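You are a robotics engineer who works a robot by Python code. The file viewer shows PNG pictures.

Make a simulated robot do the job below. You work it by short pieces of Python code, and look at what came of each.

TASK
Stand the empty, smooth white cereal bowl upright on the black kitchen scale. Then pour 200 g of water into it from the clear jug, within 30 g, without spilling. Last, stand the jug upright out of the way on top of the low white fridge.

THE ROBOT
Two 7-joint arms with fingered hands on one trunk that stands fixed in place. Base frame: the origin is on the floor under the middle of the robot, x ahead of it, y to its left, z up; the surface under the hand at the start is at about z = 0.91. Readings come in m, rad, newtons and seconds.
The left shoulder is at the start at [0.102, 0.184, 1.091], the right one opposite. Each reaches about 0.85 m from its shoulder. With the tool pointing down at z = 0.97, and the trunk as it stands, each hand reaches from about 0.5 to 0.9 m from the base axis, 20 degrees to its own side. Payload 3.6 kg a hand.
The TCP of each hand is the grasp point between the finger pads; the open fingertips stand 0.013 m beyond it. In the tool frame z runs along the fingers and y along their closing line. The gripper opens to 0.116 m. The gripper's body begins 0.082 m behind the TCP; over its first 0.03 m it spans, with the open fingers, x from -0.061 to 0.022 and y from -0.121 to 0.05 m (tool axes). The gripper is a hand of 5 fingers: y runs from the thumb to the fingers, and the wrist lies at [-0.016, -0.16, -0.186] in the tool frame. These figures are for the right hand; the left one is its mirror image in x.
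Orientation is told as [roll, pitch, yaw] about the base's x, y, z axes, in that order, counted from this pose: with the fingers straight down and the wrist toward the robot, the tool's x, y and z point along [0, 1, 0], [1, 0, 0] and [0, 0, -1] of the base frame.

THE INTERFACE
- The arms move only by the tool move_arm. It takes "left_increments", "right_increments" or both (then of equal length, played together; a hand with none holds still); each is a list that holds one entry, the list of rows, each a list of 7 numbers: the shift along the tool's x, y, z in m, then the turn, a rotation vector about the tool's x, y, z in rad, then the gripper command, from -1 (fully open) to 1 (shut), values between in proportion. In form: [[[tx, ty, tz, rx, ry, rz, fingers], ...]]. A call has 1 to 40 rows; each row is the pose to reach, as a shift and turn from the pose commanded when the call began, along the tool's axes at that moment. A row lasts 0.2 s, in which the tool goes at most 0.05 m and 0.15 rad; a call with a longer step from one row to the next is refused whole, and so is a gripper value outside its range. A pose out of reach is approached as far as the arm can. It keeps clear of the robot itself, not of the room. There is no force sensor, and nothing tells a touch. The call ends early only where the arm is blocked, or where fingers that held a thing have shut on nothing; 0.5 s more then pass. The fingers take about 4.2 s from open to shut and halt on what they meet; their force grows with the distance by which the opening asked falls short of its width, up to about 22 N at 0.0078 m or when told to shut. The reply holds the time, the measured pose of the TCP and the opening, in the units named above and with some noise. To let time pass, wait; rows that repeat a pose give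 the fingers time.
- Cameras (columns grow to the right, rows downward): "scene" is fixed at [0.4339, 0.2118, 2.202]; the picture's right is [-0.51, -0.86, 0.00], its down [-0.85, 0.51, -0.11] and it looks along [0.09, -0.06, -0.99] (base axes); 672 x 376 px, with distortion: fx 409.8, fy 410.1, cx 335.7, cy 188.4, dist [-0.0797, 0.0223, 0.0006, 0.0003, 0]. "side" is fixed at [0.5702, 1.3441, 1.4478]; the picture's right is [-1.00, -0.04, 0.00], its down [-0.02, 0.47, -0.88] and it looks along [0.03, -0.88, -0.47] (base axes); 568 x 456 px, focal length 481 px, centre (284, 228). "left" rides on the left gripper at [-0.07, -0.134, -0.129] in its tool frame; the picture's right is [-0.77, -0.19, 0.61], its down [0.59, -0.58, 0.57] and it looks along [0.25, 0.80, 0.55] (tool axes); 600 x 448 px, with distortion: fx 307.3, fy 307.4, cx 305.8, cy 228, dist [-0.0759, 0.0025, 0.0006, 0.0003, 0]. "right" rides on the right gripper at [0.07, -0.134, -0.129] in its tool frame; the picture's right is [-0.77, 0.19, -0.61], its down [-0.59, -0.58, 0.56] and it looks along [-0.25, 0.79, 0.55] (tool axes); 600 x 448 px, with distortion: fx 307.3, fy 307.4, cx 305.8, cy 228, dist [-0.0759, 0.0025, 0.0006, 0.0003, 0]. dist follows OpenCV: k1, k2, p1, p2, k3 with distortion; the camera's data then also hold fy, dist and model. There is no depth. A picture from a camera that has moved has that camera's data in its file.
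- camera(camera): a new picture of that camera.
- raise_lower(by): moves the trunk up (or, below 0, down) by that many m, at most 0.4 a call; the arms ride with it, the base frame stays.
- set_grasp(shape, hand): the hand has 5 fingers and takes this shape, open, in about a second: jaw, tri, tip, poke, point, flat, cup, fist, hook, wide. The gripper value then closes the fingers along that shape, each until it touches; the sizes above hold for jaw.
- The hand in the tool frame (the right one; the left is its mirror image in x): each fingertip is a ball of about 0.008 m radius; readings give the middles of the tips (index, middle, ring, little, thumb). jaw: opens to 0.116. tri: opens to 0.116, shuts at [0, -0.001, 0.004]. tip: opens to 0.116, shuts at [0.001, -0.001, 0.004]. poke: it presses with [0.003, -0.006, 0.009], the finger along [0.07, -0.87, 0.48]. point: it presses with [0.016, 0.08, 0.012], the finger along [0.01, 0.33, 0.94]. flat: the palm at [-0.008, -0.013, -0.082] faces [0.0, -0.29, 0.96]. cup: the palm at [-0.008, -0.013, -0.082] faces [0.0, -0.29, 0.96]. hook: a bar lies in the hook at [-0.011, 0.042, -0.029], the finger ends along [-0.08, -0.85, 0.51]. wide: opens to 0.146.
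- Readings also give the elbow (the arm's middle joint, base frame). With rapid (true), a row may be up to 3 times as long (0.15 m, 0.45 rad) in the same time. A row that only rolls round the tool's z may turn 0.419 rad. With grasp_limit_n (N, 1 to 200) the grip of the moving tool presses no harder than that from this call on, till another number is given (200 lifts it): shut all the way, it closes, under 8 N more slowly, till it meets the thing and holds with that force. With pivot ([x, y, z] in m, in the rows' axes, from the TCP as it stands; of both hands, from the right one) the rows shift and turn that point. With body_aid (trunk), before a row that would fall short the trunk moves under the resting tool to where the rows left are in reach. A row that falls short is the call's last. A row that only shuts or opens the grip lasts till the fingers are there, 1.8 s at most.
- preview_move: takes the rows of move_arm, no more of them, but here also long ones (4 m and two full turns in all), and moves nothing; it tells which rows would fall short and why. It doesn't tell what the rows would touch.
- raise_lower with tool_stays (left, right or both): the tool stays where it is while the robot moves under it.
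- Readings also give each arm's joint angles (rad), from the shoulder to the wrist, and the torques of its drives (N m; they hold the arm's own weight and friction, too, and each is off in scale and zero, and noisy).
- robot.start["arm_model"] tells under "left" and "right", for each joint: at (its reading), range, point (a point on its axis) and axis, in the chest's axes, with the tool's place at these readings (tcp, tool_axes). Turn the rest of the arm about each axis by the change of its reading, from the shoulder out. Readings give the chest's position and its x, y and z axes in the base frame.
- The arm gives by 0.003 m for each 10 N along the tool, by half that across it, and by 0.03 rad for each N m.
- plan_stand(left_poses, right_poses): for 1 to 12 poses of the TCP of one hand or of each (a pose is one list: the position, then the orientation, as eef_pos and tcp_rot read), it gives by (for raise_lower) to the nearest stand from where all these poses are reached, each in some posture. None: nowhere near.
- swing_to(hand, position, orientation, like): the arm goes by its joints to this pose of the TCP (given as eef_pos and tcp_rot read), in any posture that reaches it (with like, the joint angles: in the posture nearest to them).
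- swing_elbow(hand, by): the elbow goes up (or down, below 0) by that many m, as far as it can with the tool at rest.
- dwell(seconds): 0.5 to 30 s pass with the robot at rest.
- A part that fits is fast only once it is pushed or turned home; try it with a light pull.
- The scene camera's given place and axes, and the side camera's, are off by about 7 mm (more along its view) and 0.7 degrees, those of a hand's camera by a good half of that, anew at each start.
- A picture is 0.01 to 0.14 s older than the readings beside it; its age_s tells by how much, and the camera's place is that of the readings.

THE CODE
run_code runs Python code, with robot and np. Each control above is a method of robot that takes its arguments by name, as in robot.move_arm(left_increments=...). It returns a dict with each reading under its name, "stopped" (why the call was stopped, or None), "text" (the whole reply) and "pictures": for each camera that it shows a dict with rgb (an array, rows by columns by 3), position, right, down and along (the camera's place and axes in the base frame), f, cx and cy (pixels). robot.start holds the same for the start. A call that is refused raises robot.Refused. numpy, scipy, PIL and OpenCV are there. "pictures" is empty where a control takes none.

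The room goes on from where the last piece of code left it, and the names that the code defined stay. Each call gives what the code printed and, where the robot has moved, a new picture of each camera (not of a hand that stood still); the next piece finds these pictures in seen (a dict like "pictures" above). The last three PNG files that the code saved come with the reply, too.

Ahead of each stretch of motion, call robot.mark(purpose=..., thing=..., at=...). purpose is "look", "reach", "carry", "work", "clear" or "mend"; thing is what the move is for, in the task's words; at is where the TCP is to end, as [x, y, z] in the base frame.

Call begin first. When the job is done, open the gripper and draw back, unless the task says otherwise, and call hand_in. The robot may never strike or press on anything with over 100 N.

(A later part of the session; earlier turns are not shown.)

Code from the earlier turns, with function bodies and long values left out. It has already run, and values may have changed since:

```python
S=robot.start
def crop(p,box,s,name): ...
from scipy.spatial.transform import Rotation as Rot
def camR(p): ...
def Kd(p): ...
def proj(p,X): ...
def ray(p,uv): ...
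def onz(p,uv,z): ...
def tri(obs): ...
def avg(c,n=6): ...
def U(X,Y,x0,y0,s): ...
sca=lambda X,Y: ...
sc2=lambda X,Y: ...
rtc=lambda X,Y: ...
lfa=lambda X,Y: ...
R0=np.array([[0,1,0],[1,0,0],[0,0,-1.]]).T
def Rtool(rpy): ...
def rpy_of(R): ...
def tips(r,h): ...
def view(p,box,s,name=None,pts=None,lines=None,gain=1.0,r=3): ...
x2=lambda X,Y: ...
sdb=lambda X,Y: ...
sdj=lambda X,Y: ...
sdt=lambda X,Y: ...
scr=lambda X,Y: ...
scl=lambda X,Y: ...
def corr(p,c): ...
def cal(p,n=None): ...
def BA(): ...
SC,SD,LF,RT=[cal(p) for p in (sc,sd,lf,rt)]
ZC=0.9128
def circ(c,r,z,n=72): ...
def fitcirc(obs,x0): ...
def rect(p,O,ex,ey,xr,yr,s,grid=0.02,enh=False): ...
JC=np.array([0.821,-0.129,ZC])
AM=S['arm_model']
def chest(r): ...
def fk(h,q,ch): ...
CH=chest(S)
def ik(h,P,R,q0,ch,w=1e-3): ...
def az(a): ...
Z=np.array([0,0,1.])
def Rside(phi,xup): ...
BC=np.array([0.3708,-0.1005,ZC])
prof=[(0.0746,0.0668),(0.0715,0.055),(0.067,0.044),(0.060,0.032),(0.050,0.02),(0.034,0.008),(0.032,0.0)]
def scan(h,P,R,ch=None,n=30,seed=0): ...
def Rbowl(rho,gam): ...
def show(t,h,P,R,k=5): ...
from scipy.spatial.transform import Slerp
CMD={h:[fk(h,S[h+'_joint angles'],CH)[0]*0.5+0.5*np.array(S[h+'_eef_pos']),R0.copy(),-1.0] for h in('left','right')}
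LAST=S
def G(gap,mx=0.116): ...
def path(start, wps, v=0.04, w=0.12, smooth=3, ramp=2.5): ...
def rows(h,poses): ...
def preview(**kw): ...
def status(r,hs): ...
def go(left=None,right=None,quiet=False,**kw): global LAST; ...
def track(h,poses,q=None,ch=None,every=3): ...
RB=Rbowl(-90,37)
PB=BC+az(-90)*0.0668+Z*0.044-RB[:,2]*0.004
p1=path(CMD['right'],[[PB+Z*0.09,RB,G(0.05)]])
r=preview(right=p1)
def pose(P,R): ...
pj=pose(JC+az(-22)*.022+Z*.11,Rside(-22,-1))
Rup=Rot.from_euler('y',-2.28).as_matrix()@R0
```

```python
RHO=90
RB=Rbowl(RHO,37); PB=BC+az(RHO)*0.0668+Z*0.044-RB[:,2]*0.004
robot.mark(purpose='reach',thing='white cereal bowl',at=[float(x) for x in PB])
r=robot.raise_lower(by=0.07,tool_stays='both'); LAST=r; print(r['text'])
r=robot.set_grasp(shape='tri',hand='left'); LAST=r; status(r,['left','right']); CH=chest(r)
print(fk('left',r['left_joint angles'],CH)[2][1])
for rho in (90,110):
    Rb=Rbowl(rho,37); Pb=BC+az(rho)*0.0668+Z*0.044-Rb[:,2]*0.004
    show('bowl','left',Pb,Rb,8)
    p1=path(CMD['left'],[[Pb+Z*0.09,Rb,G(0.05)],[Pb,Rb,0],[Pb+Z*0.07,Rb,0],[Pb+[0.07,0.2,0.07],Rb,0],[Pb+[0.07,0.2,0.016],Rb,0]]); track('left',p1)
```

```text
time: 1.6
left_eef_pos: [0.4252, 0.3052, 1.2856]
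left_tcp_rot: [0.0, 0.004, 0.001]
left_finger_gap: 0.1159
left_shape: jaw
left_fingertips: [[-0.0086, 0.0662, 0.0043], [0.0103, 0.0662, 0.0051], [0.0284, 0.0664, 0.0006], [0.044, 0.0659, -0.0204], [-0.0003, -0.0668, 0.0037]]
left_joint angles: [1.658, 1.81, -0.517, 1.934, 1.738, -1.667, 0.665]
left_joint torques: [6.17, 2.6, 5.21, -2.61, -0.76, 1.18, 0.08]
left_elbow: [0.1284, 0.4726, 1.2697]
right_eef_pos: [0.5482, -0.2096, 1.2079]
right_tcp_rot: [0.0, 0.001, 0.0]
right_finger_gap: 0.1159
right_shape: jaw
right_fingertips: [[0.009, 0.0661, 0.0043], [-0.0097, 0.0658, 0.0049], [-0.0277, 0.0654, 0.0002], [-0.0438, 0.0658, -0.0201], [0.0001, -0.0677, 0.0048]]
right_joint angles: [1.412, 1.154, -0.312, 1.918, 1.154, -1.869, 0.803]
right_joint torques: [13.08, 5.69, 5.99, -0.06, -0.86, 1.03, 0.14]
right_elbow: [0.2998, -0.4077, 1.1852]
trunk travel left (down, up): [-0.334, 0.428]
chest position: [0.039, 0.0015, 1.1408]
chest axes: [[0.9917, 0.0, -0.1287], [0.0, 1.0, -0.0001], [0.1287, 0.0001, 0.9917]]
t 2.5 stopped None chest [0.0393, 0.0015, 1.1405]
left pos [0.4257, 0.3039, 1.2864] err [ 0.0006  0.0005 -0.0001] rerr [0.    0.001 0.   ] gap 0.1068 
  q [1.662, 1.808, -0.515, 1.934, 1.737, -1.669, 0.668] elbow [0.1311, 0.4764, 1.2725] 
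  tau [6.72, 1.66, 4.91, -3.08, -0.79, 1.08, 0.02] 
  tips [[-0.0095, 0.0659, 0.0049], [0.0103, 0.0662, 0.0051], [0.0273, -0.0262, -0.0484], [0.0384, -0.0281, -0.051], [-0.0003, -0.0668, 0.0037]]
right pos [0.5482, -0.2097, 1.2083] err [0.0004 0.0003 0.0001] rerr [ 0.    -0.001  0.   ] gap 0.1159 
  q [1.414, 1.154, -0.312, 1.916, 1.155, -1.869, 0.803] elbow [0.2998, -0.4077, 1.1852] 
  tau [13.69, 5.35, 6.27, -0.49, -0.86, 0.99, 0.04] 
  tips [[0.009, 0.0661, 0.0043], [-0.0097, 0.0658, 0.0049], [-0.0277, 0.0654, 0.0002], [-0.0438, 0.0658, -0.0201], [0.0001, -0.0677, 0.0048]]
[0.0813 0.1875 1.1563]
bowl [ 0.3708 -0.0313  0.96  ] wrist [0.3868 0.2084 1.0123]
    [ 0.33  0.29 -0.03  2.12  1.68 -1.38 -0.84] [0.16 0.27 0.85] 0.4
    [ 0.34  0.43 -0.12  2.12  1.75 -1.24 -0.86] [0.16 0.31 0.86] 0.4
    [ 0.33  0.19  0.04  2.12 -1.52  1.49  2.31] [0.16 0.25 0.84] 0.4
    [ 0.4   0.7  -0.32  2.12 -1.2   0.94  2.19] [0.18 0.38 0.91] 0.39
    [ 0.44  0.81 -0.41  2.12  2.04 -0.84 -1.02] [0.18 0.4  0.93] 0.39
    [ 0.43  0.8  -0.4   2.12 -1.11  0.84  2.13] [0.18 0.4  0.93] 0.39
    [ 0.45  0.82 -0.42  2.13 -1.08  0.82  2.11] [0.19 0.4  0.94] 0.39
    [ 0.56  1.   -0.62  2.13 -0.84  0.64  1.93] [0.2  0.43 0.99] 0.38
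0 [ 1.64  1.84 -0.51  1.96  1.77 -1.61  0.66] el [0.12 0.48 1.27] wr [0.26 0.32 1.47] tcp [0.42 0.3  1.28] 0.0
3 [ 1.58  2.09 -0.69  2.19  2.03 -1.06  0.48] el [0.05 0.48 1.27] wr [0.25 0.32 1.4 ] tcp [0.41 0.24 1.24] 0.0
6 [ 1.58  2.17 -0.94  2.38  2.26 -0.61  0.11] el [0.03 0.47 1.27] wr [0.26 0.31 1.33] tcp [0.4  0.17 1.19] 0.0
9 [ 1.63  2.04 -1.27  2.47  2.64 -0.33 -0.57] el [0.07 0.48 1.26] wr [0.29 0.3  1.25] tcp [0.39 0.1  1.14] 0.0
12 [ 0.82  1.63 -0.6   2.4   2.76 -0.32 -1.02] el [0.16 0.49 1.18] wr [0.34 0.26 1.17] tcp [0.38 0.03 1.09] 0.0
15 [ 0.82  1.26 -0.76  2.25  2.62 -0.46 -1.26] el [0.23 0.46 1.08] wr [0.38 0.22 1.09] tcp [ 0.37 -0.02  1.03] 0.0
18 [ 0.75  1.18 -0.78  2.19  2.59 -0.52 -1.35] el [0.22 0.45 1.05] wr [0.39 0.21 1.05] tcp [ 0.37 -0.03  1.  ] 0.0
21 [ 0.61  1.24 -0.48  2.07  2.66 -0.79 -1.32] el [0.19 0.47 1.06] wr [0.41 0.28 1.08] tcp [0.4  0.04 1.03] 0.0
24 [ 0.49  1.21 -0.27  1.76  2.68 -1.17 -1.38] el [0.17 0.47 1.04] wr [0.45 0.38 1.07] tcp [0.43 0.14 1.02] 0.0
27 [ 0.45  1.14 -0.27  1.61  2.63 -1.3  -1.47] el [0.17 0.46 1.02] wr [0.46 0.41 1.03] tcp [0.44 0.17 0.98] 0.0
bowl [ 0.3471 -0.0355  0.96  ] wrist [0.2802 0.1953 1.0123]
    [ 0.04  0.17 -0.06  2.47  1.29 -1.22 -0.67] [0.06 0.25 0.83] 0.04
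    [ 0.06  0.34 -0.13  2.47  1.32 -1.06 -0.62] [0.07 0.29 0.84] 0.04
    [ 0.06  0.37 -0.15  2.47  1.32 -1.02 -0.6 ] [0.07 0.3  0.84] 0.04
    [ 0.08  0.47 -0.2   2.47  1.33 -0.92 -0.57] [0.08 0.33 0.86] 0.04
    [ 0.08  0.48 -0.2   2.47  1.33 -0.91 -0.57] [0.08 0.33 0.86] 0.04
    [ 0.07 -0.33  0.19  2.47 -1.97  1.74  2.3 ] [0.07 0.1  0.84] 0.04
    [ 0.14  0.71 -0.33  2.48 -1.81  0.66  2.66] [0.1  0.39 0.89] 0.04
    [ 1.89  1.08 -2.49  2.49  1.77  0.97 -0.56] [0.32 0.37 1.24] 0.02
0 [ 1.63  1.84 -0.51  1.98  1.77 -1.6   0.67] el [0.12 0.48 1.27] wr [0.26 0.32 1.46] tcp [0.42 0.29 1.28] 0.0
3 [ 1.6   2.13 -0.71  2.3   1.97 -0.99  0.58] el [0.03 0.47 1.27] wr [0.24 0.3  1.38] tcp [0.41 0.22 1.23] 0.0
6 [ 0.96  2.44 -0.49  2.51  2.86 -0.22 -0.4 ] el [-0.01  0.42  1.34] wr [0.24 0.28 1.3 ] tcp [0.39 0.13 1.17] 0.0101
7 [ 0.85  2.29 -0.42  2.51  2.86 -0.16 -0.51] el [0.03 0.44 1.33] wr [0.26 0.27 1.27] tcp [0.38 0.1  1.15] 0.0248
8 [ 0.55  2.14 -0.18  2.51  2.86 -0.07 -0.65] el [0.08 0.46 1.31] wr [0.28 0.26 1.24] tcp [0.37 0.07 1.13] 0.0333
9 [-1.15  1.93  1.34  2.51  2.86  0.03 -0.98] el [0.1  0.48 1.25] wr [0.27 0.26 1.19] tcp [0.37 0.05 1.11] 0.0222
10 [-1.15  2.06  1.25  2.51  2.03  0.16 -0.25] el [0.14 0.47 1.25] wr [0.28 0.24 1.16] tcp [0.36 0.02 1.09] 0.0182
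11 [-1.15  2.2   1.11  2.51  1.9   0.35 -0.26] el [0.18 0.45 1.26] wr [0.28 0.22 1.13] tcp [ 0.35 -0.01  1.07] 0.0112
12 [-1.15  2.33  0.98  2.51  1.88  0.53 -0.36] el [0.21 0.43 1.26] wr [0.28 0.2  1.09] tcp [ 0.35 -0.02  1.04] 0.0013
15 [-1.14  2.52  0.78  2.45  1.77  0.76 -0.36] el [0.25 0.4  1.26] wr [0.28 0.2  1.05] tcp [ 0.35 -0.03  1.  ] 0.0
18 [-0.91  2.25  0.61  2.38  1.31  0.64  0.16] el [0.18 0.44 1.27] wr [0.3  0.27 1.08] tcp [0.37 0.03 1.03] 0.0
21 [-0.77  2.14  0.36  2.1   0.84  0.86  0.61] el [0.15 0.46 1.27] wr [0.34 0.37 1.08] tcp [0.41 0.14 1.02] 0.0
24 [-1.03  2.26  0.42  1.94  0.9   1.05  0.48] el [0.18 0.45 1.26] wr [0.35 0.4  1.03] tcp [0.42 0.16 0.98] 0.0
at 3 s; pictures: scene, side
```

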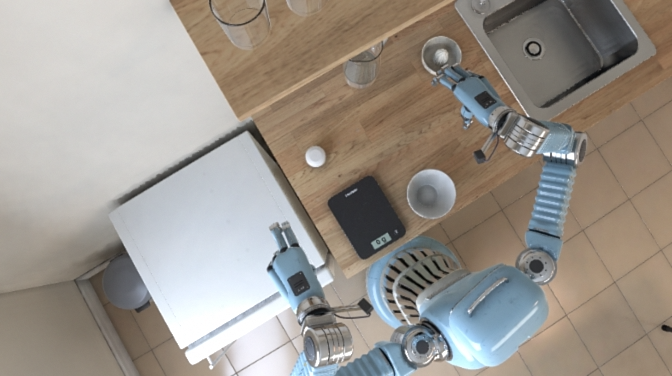

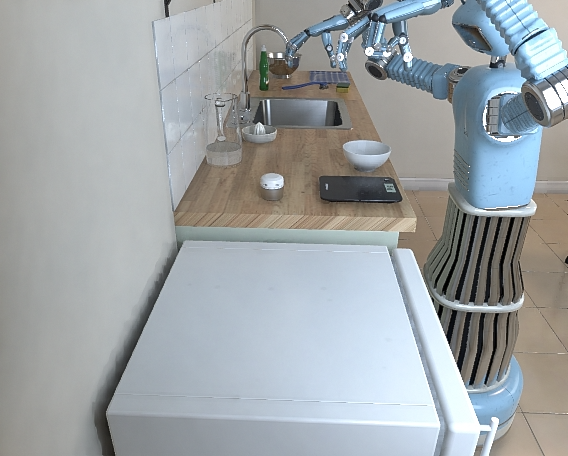

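```python
RHO=82
RB=Rbowl(RHO,36); PB=BC+az(RHO)*0.0668+Z*0.044-RB[:,2]*0.004
def mid(a,b,t=0.5,d=(0,0,0)):
    return [a[0]+(b[0]-a[0])*t+np.array(d),Slerp([0,1],Rot.from_matrix([a[1],b[1]]))(t).as_matrix(),a[2]+(b[2]-a[2])*t]
pre=[PB+Z*0.065,RB,G(0.05)]
p1=path(CMD['left'],[mid(CMD['left'],pre,0.5,(0.06,0.02,0)),pre],smooth=6)
track('left',p1); t=preview(left=p1)['text']; print(t)
if t.startswith('every'):
    robot.mark(purpose='reach',thing='white cereal bowl',at=[float(x) for x in PB])
    go(left=p1)
```

```text
0 [ 1.63  1.83 -0.51  1.95  1.77 -1.61  0.66] el [0.12 0.48 1.27] wr [0.27 0.32 1.47] tcp [0.43 0.3  1.28] 0.0
3 [ 1.51  2.02 -0.67  2.1   2.   -1.08  0.43] el [0.07 0.48 1.27] wr [0.28 0.33 1.4 ] tcp [0.44 0.25 1.24] 0.0
6 [ 1.52  2.03 -0.95  2.19  2.25 -0.68  0.01] el [0.07 0.48 1.27] wr [0.31 0.34 1.33] tcp [0.45 0.19 1.19] 0.0
9 [ 1.45  1.92 -1.12  2.23  2.69 -0.48 -0.67] el [0.11 0.48 1.25] wr [0.35 0.33 1.25] tcp [0.45 0.13 1.14] 0.0
12 [ 1.    1.64 -0.79  2.21  2.86 -0.49 -1.12] el [0.17 0.49 1.19] wr [0.38 0.29 1.18] tcp [0.42 0.06 1.09] 0.0
15 [ 0.99  1.3  -0.89  2.12  2.81 -0.61 -1.38] el [0.24 0.46 1.11] wr [0.42 0.23 1.1 ] tcp [ 0.39 -0.01  1.04] 0.0
17 [ 1.01  1.19 -0.94  2.06  2.8  -0.66 -1.47] el [0.26 0.44 1.09] wr [0.43 0.2  1.08] tcp [ 0.38 -0.03  1.03] 0.0
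every row is in reach
left fingertips at the last pose, as now bent (base frame): [[0.363, -0.086, 1.06], [0.382, -0.089, 1.06], [0.413, 0.015, 1.05], [0.425, 0.018, 1.052], [0.388, 0.019, 0.983]]
t 7.0 stopped None chest [0.0391, 0.0014, 1.1409]
left pos [0.3803, -0.0337, 1.0223] err [-0.0001 -0.0017 -0.0027] rerr [-0.0005  0.0017  0.0022] gap 0.0491 
  q [0.792, 1.031, -0.637, 2.054, 2.447, -0.778, -1.157] elbow [0.2493, 0.4231, 1.0341] 
  tau [10.84, 6.24, 7.08, 2.86, 1.27, 0.72, 0.11] 
  tips [[-0.0105, 0.0321, 0.005], [0.0094, 0.032, 0.0048], [0.0261, -0.0272, -0.0522], [0.0363, -0.0286, -0.06], [0.0002, -0.0329, 0.0054]]
at 7 s; pictures: scene, left, side
```

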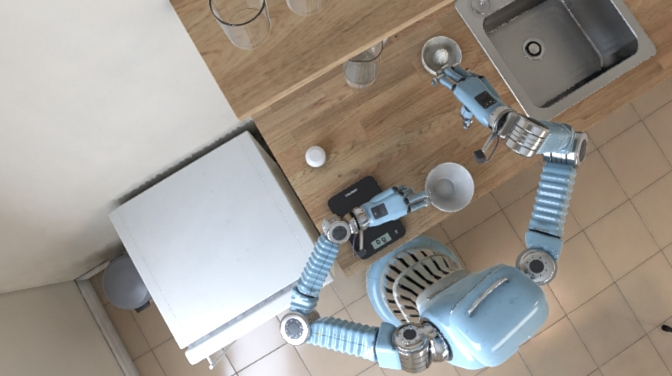

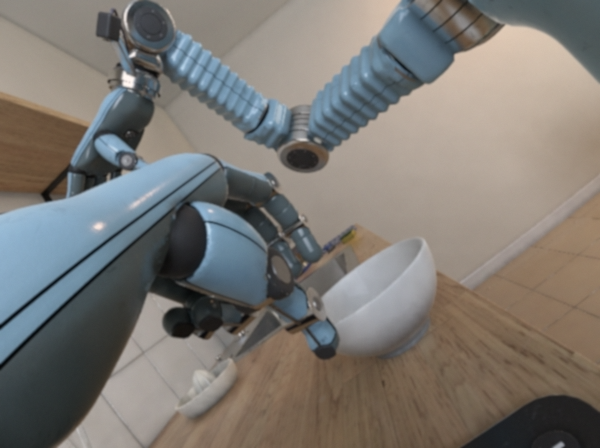

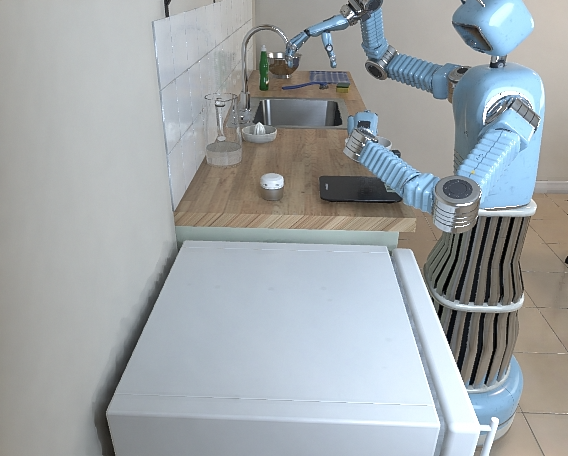

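```python
def shot(c,n=3):
    p=avg(c,n); p['name']=c; return cal(p)
s1=shot('scene'); l1=shot('left'); d1=shot('side')
view(s1,(360,140,500,250),8,'a.png',tips(LAST,'left'))
view(l1,(260,200,460,380),5,'b.png',tips(LAST,'left'))
print(onz(s1,(449.5,187),0.9796))
```

```text
[ 0.3579 -0.1591  0.9796]
at 7 s; pictures: a.png, b.png
```

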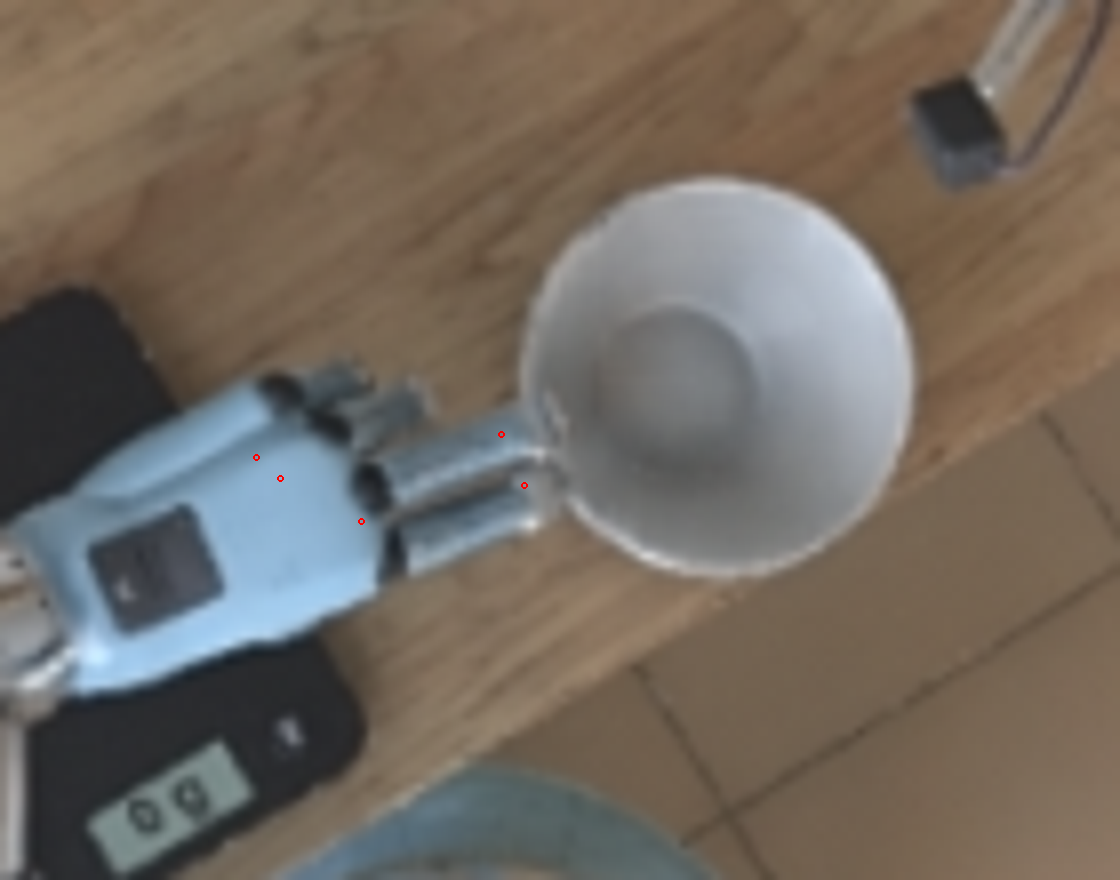

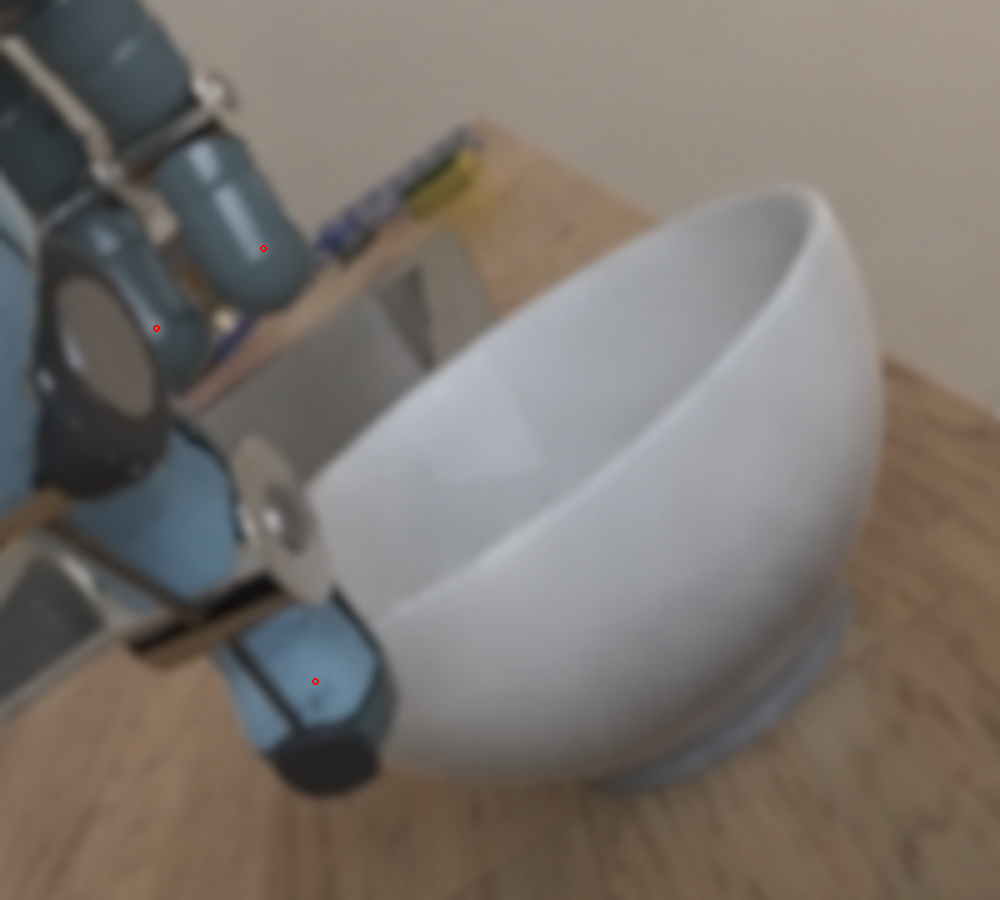

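```python
b1=[U(*q,360,140,8) for q in[(718,176),(915,378),(720,577),(521,372),(858,236),(578,238),(860,518),(600,536)]]
b2=[U(*q,260,200,5) for q in[(790,182),(830,215),(700,206),(560,287),(400,405),(320,475),(400,613),(560,515),(700,390),(790,290)]]
print(fitcirc([(s1,b1),(l1,b2)],[0.358,-0.159,0.979,0.074]))
x,_=fitcirc([(s1,b1),(l1,b2)],[0.358,-0.159,0.979,0.074])
BC=np.array([x[0],x[1],ZC])
prof=[(0.0746,0.0668),(0.0725,0.055),(0.069,0.044),(0.063,0.032),(0.054,0.02),(0.034,0.008),(0.034,0.0)]
view(l1,(260,200,460,380),5,'b.png',tips(LAST,'left'),lines=[circ(BC,r,ZC+h) for r,h in prof])
PB=BC+az(RHO)*0.0668+Z*0.044-RB[:,2]*0.004
p1=path(CMD['left'],[[PB+Z*0.04+az(RHO)*0.003,RB,G(0.05)],[PB,RB,G(0.05)]],v=0.02)
track('left',p1); print(preview(left=p1)['text'])
```

```text
(array([ 0.3604, -0.1606,  0.976 ,  0.0762]), array([ 0.2,  0. , -0.3,  0.4, -0.2,  1. , -0.1, -0.3,  0.5,  0.1, -0.3, -0. , -0.4, -0.9, -0.2, -1. ,  0.2,  0.2]))
0 [ 0.81  1.03 -0.65  2.05  2.44 -0.76 -1.15] el [0.25 0.42 1.03] wr [0.43 0.2  1.08] tcp [ 0.38 -0.04  1.02] 0.0
3 [ 0.87  0.96 -0.79  2.06  2.38 -0.65 -1.16] el [0.27 0.4  1.02] wr [0.42 0.16 1.06] tcp [ 0.37 -0.08  1.  ] 0.0
6 [ 0.83  0.89 -0.85  2.02  2.34 -0.63 -1.22] el [0.27 0.39 1.  ] wr [0.42 0.14 1.02] tcp [ 0.37 -0.09  0.97] 0.0
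7 [ 0.82  0.89 -0.86  2.01  2.34 -0.63 -1.24] el [0.27 0.39 1.  ] wr [0.42 0.14 1.02] tcp [ 0.37 -0.09  0.96] 0.0
every row is in reach
left fingertips at the last pose, as now bent (base frame): [[0.356, -0.119, 0.975], [0.375, -0.122, 0.975], [0.403, -0.044, 0.986], [0.415, -0.039, 0.991], [0.373, -0.068, 0.937]]
at 7 s; pictures: scene, side, b.png
```

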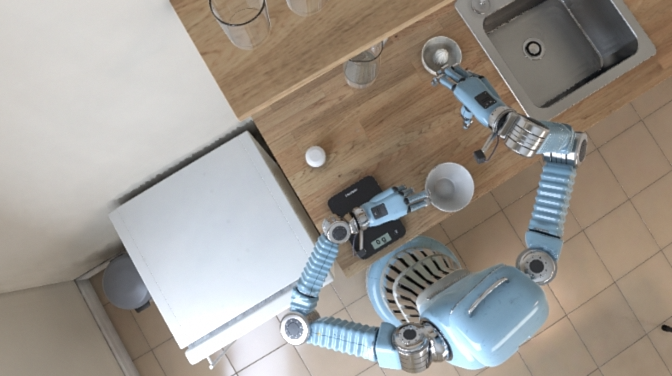

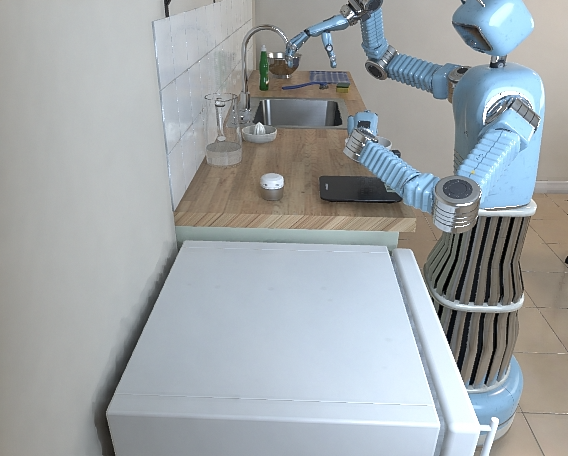

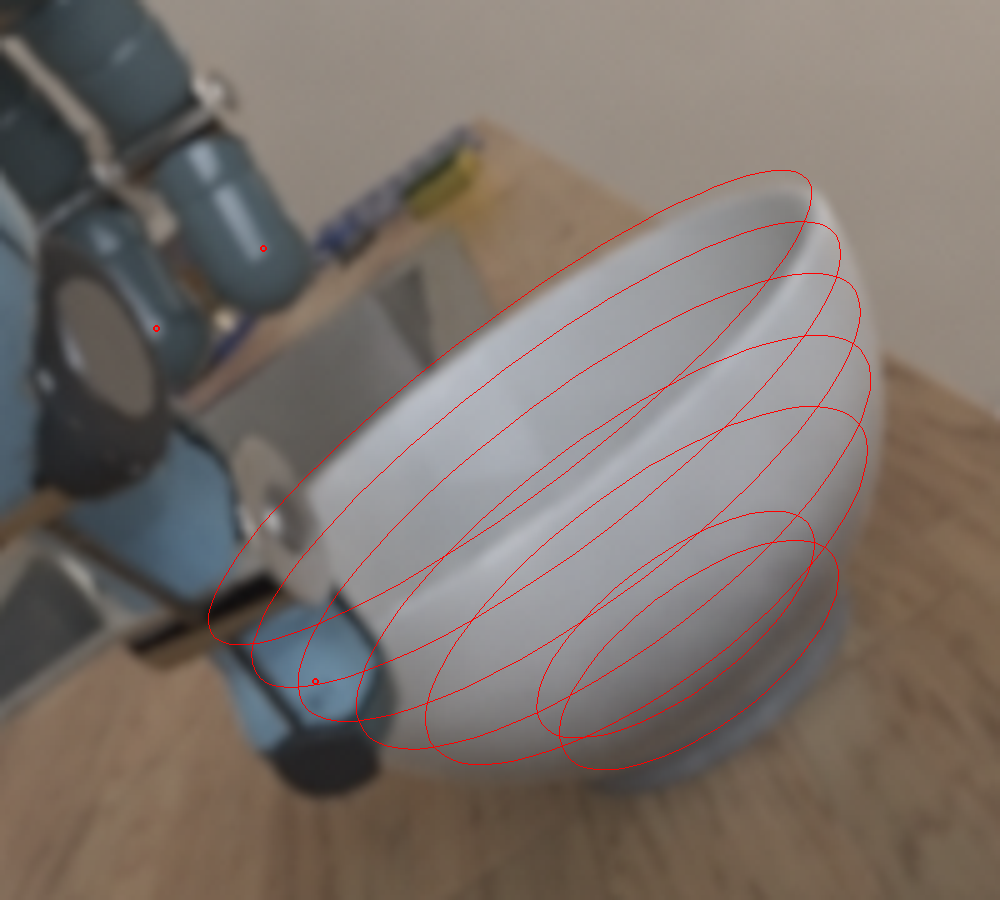

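```python
PB=BC+az(RHO)*0.0675+Z*0.043-RB[:,2]*0.004
p1=path(CMD['left'],[[PB+Z*0.04+az(RHO)*0.003,RB,G(0.05)],[PB,RB,G(0.042)]],v=0.02)
robot.mark(purpose='reach',thing='white cereal bowl',at=[float(x) for x in PB])
go(left=p1)
l1=shot('left');s1=shot('scene')
view(l1,(230,120,480,380),4,'b.png',tips(LAST,'left'),lines=[circ(BC,.0755,.9765)])
view(s1,(360,140,500,250),7,'a.png',tips(LAST,'left'),lines=[circ(BC,.0755,.9765)]);
```

```text
t 9.1 stopped None chest [0.0393, 0.0014, 1.1407]
left pos [0.3708, -0.091, 0.9603] err [0.0007 0.0004 0.0013] rerr [-0.0024  0.002   0.0012] gap 0.0433 
  q [0.792, 0.871, -0.817, 2.011, 2.297, -0.656, -1.206] elbow [0.2654, 0.3882, 0.9911] 
  tau [11.9, 4.39, 6.21, 4.11, 0.95, 0.57, 0.12] 
  tips [[-0.0094, 0.0281, 0.0049], [0.0096, 0.0284, 0.0045], [0.0252, -0.0265, -0.0502], [0.0363, -0.0286, -0.06], [0.0008, -0.0306, 0.0052]]
at 9 s; pictures: scene, left, side, b.png, a.png
```

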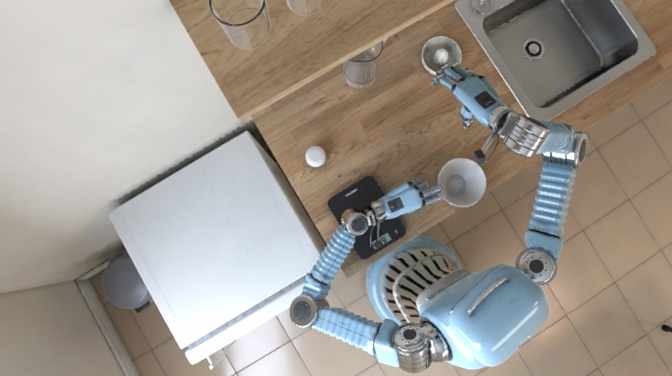

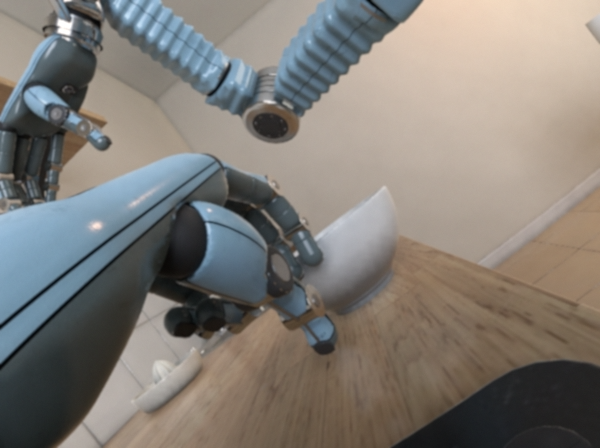

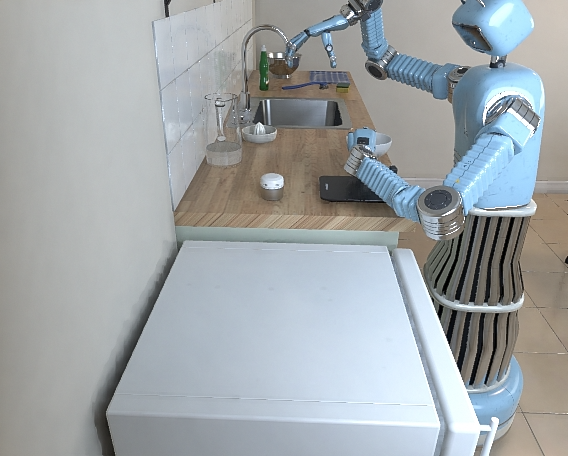

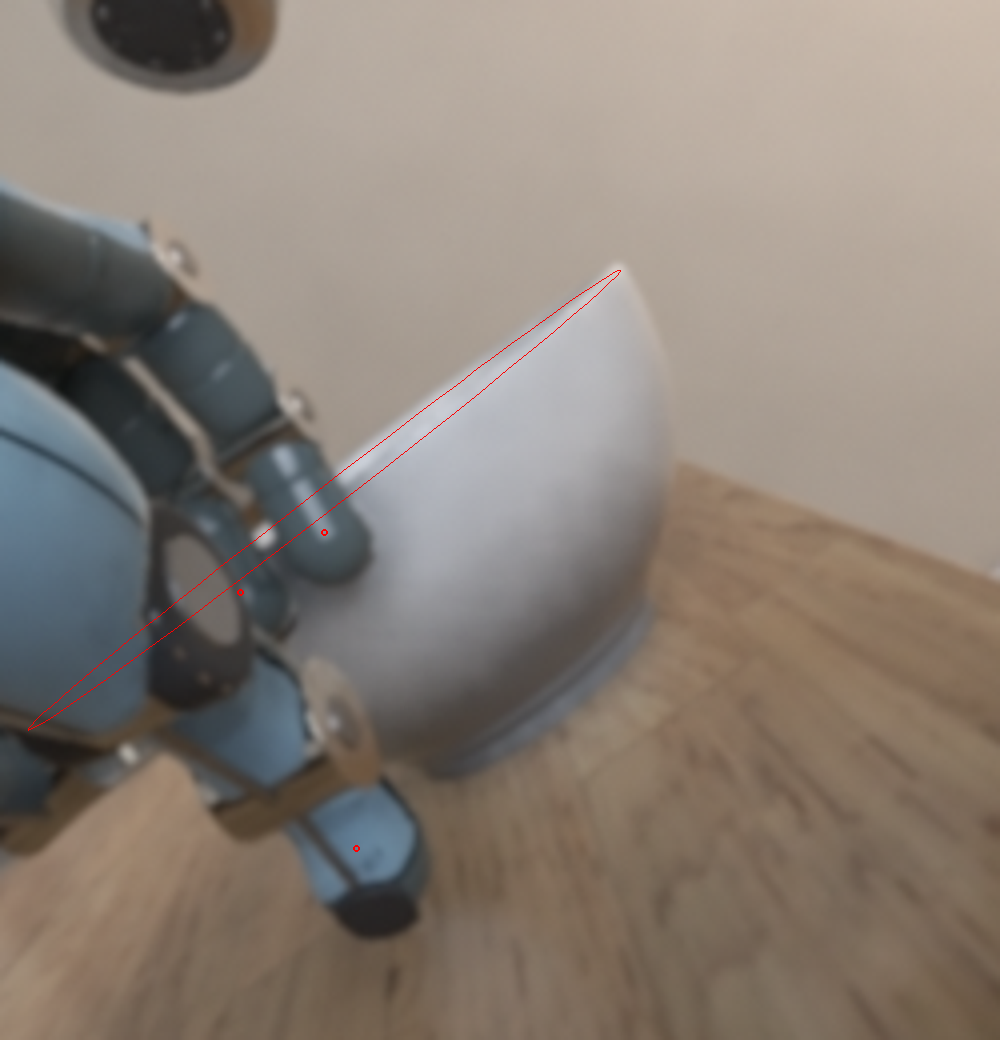

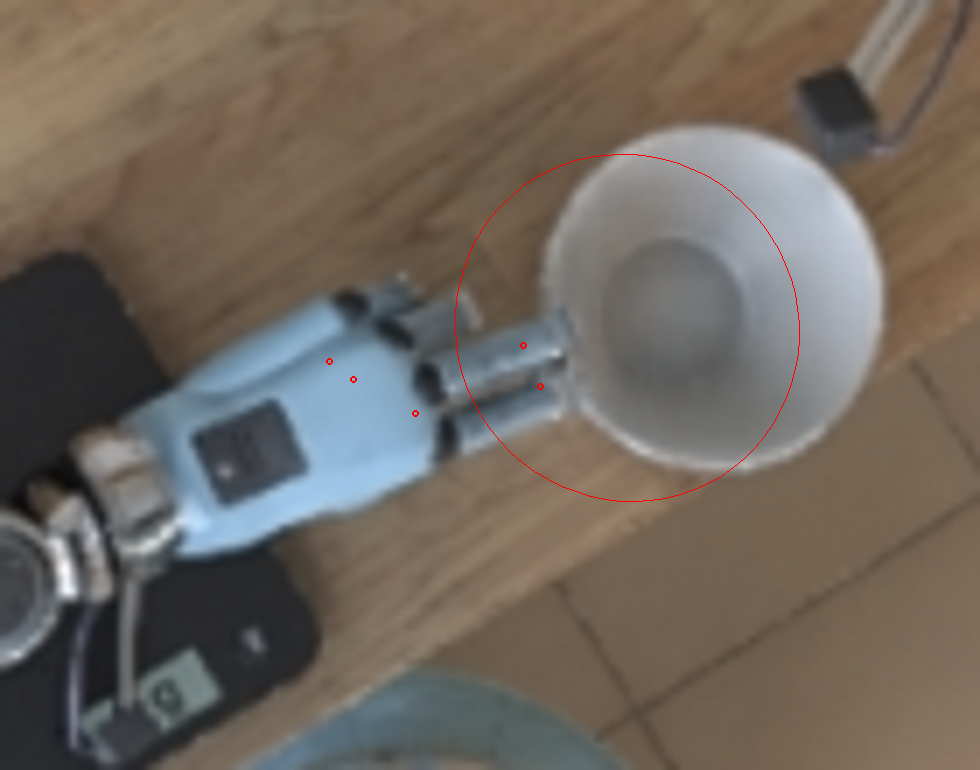

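```python
b1=[U(*q,360,140,7) for q in[(712,125),(884,298),(715,470),(542,295),(833,176),(592,176),(835,420),(610,436)]]
x,e=fitcirc([(s1,b1),(l1,[U(*q,230,120,4) for q in[(620,262),(480,368),(345,468)]])],[0.352,-0.2,0.977,0.075]);print(x,e)
BC=np.array([x[0],x[1],ZC]); T=tips(LAST,'left'); print(T,np.linalg.norm(T[:,:2]-BC[:2],axis=1)); print(l1['position'])
r1=shot('right'); d1=shot('side')
view(r1,(0,0,600,448),2,'a.png',T)
rect(l1,[0.395,-0.09,0.91],az(RHO+180),Z,(-0.10,0.10),(0,0.14),5000,grid=0.01).save('b.png')
view(d1,(325,110,415,190),10,'c.png',T,lines=[circ(BC,.075,.978)]);
```

```text
[ 0.352 -0.2    0.977  0.075] [-0.1 -0.1 -0.1 -0.1 -0.3  0.3  0.2 -0.6 -0.   1.5  0.8]
[[ 0.358  -0.115   0.9729]
 [ 0.3768 -0.1177  0.9734]
 [ 0.4028 -0.044   0.9852]
 [ 0.4149 -0.0381  0.9918]
 [ 0.3745 -0.0697  0.938 ]] [0.0852 0.086  0.1641 0.1737 0.1323]
[0.3263 0.0945 0.9841]
at 9 s; pictures: a.png, b.png, c.png
```

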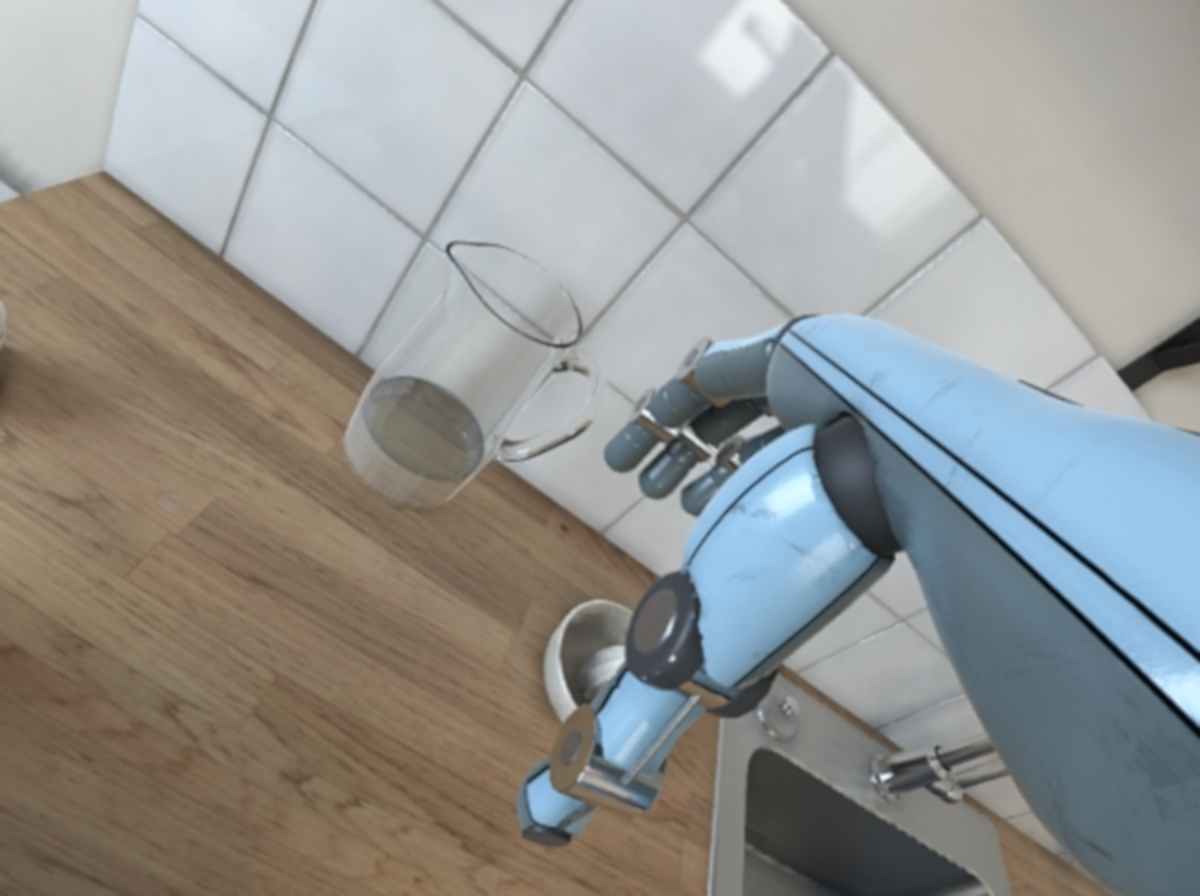

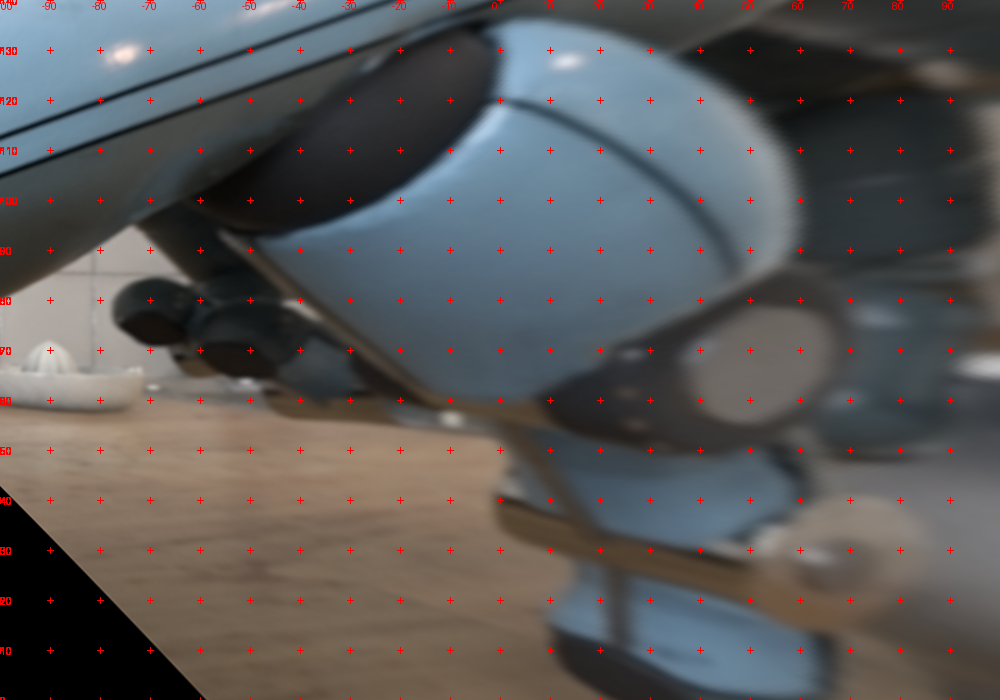

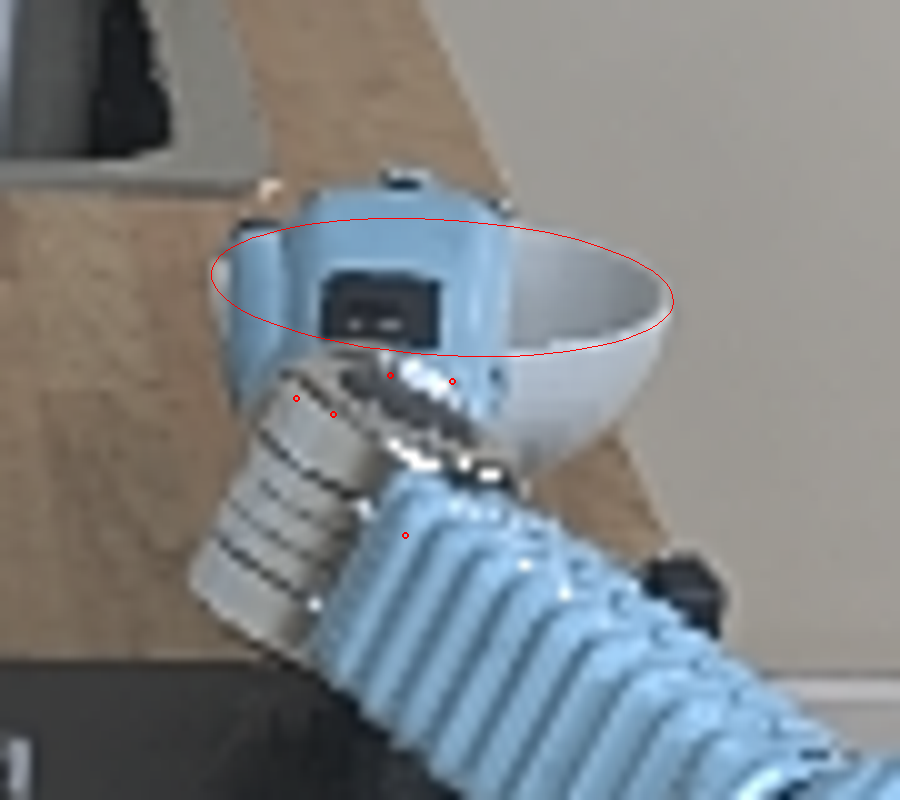

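```python
def bowlgrasp(BC): return np.array([BC[0],BC[1],0.9575])+az(RHO)*0.068-RB[:,0]*0.006-RB[:,2]*0.004
PB=bowlgrasp(BC)
robot.mark(purpose='mend',thing='white cereal bowl',at=[float(x) for x in PB])
c=CMD['left']
go(left=path(c,[[c[0]+Z*0.045+az(RHO)*0.008,RB,G(0.055)]],v=0.02),quiet=True)
r=robot.set_grasp(shape='jaw',hand='left'); LAST=r; CMD['left'][2]=-1.0
s0=shot('scene',1)
go(left=path(CMD['left'],[[PB+Z*0.018+az(RHO)*0.004,RB,G(0.07)]],v=0.009))
l1=shot('left');s1=shot('scene')
view(l1,(230,120,480,380),4,'b.png',tips(LAST,'left'),lines=[circ(BC,.0755,.9765)])
view(s0,(360,140,500,250),5,'c.png',lines=[circ(BC,.0755,.9765)])
view(s1,(360,140,500,250),7,'a.png',tips(LAST,'left'),lines=[circ(BC,.0755,.9765)]);
```

```text
t 14.4 stopped None chest [0.0394, 0.0012, 1.1405]
left pos [0.3568, -0.125, 0.9774] err [ 0.0004  0.0005 -0.0013] rerr [0.0025 0.0013 0.0012] gap 0.07 
  q [0.897, 0.838, -0.902, 2.068, 2.206, -0.531, -1.063] elbow [0.2898, 0.3711, 1.0024] 
  tau [12.35, 3.4, 6.82, 3.8, 0.88, 0.85, 0.1] 
  tips [[-0.0078, 0.0424, 0.0049], [0.0103, 0.0441, 0.0046], [0.0271, 0.0443, -0.0005], [0.0437, 0.0464, -0.0156], [0.0002, -0.0428, 0.0054]]
at 14 s; pictures: scene, left, side, b.png, c.png, a.png
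```

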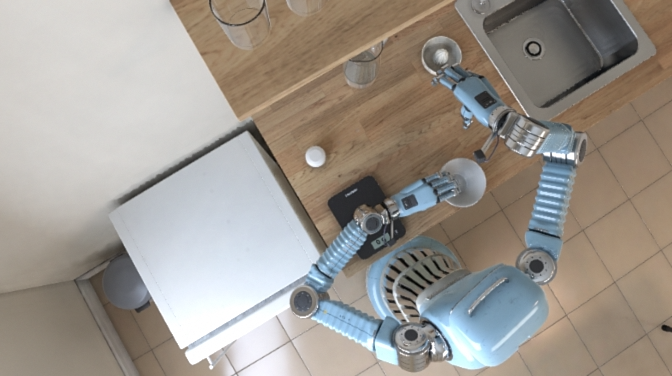

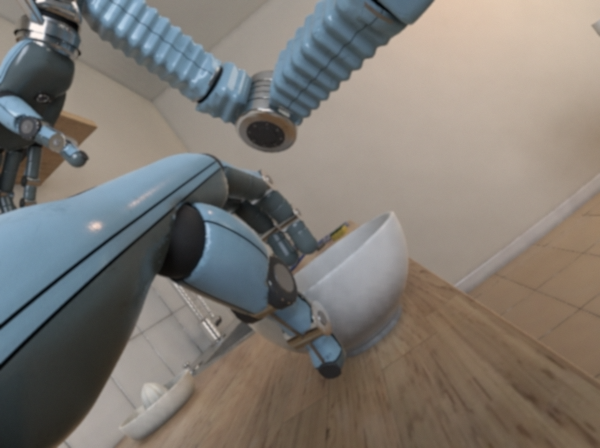

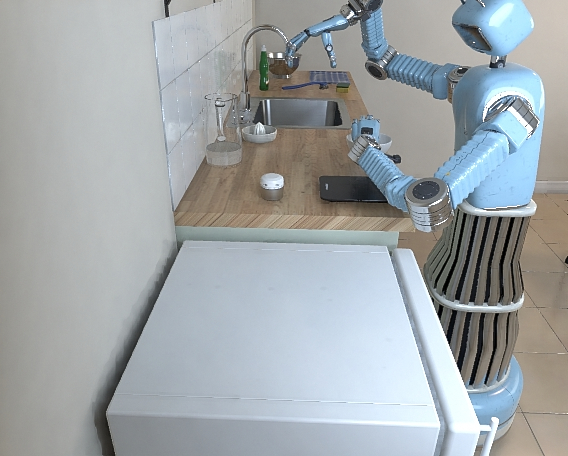

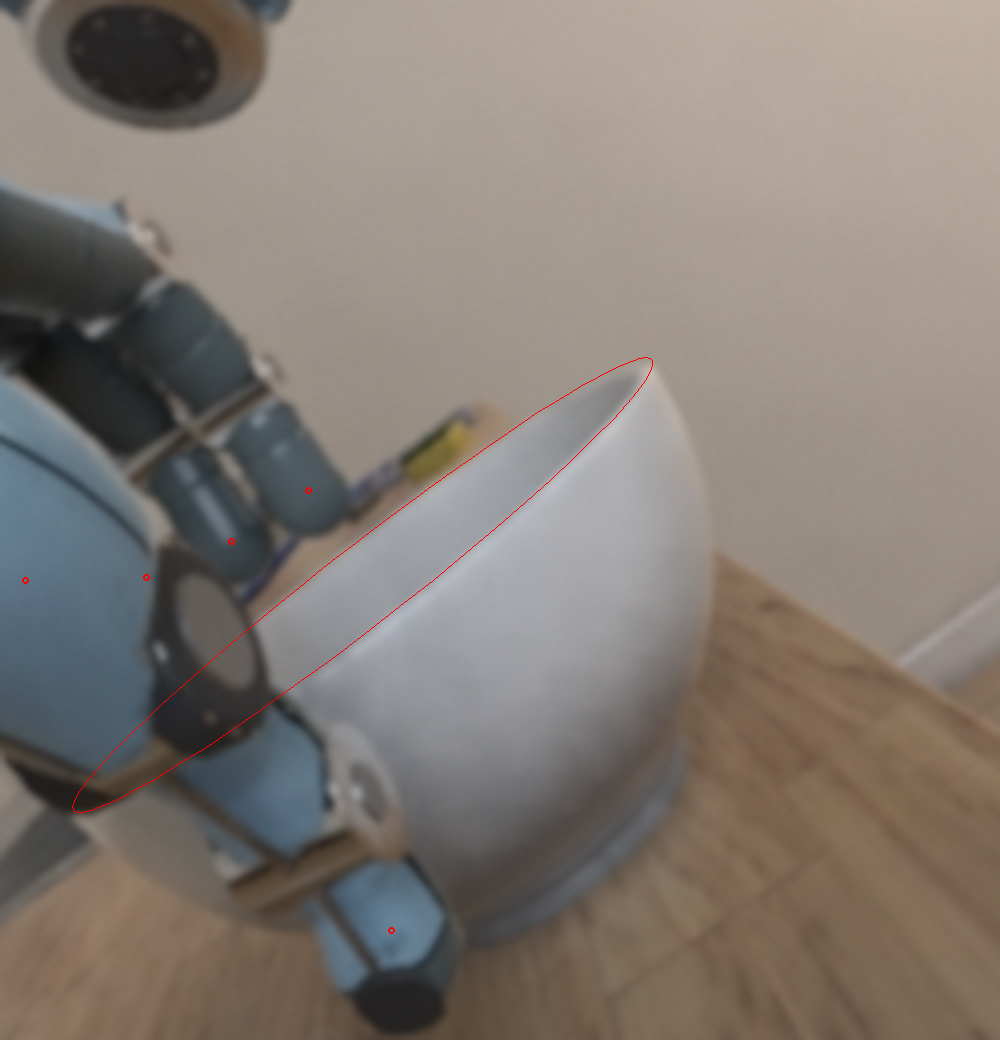

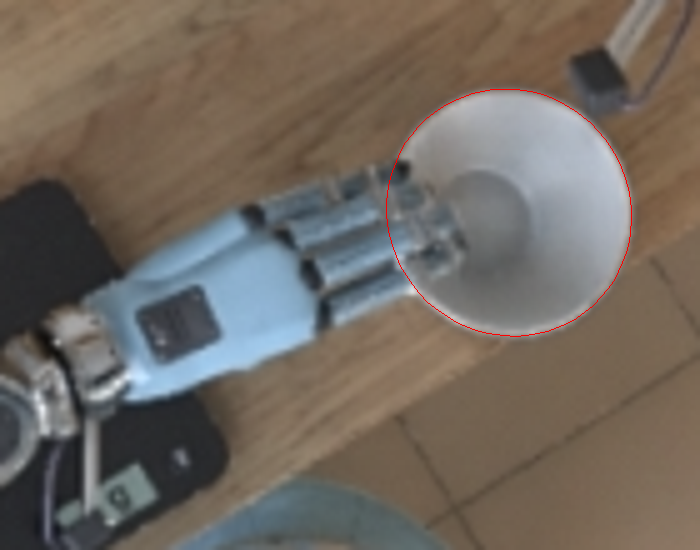

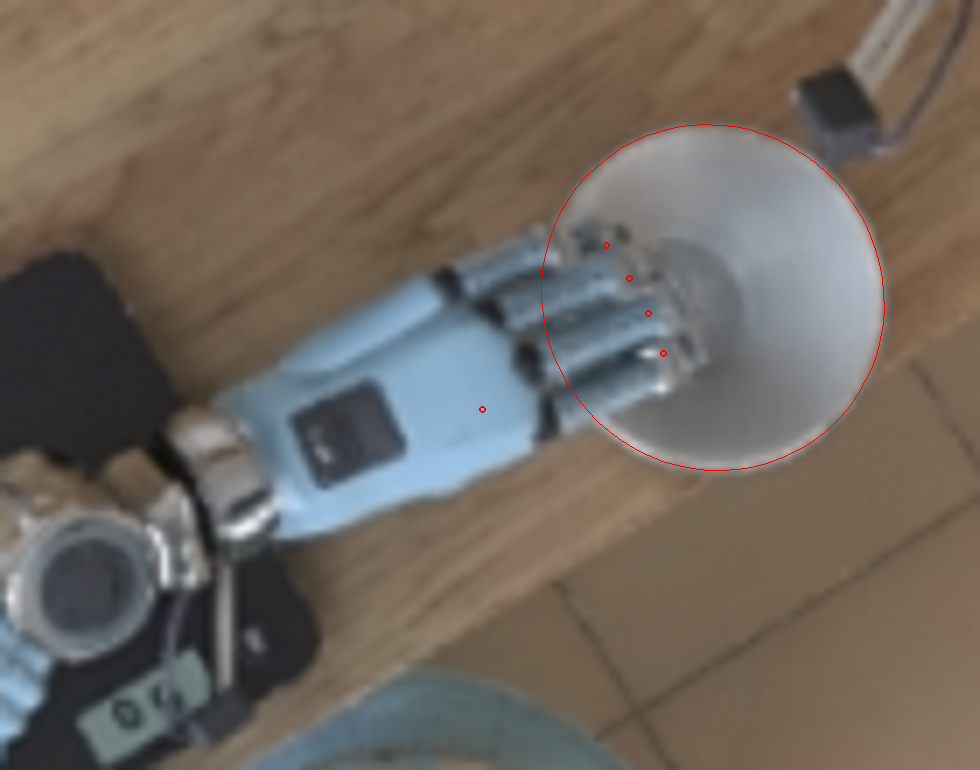

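```python
robot.mark(purpose='reach',thing='white cereal bowl',at=[float(x) for x in PB])
p=path(CMD['left'],[[PB,RB,G(0.035)]],v=0.006)
go(left=p+[[PB,RB,1.0]])
l1=shot('left');s1=shot('scene')
view(l1,(230,120,480,380),4,'b.png',tips(LAST,'left'),lines=[circ(BC,.0755,.9765)])
view(s1,(360,140,500,250),7,'a.png',tips(LAST,'left'),lines=[circ(BC,.0755,.9765)]);
```

```text
t 18.7 stopped None chest [0.0394, 0.0012, 1.1405]
left pos [0.3542, -0.1303, 0.9601] err [-0.0016 -0.0008 -0.0006] rerr [-0.0041 -0.0027  0.0038] gap 0.0013 
  q [0.857, 0.806, -0.911, 2.047, 2.185, -0.534, -1.105] elbow [0.283, 0.3653, 0.991] 
  tau [10.97, 3.73, 6.3, 4.44, 0.96, 0.41, 0.24] 
  tips [[-0.0091, 0.0049, 0.0046], [0.0087, 0.005, 0.0044], [0.0275, 0.0113, -0.0011], [0.0438, 0.0196, -0.0168], [0.0, -0.0166, 0.0042]]
at 19 s; pictures: scene, left, side, b.png, a.png
```

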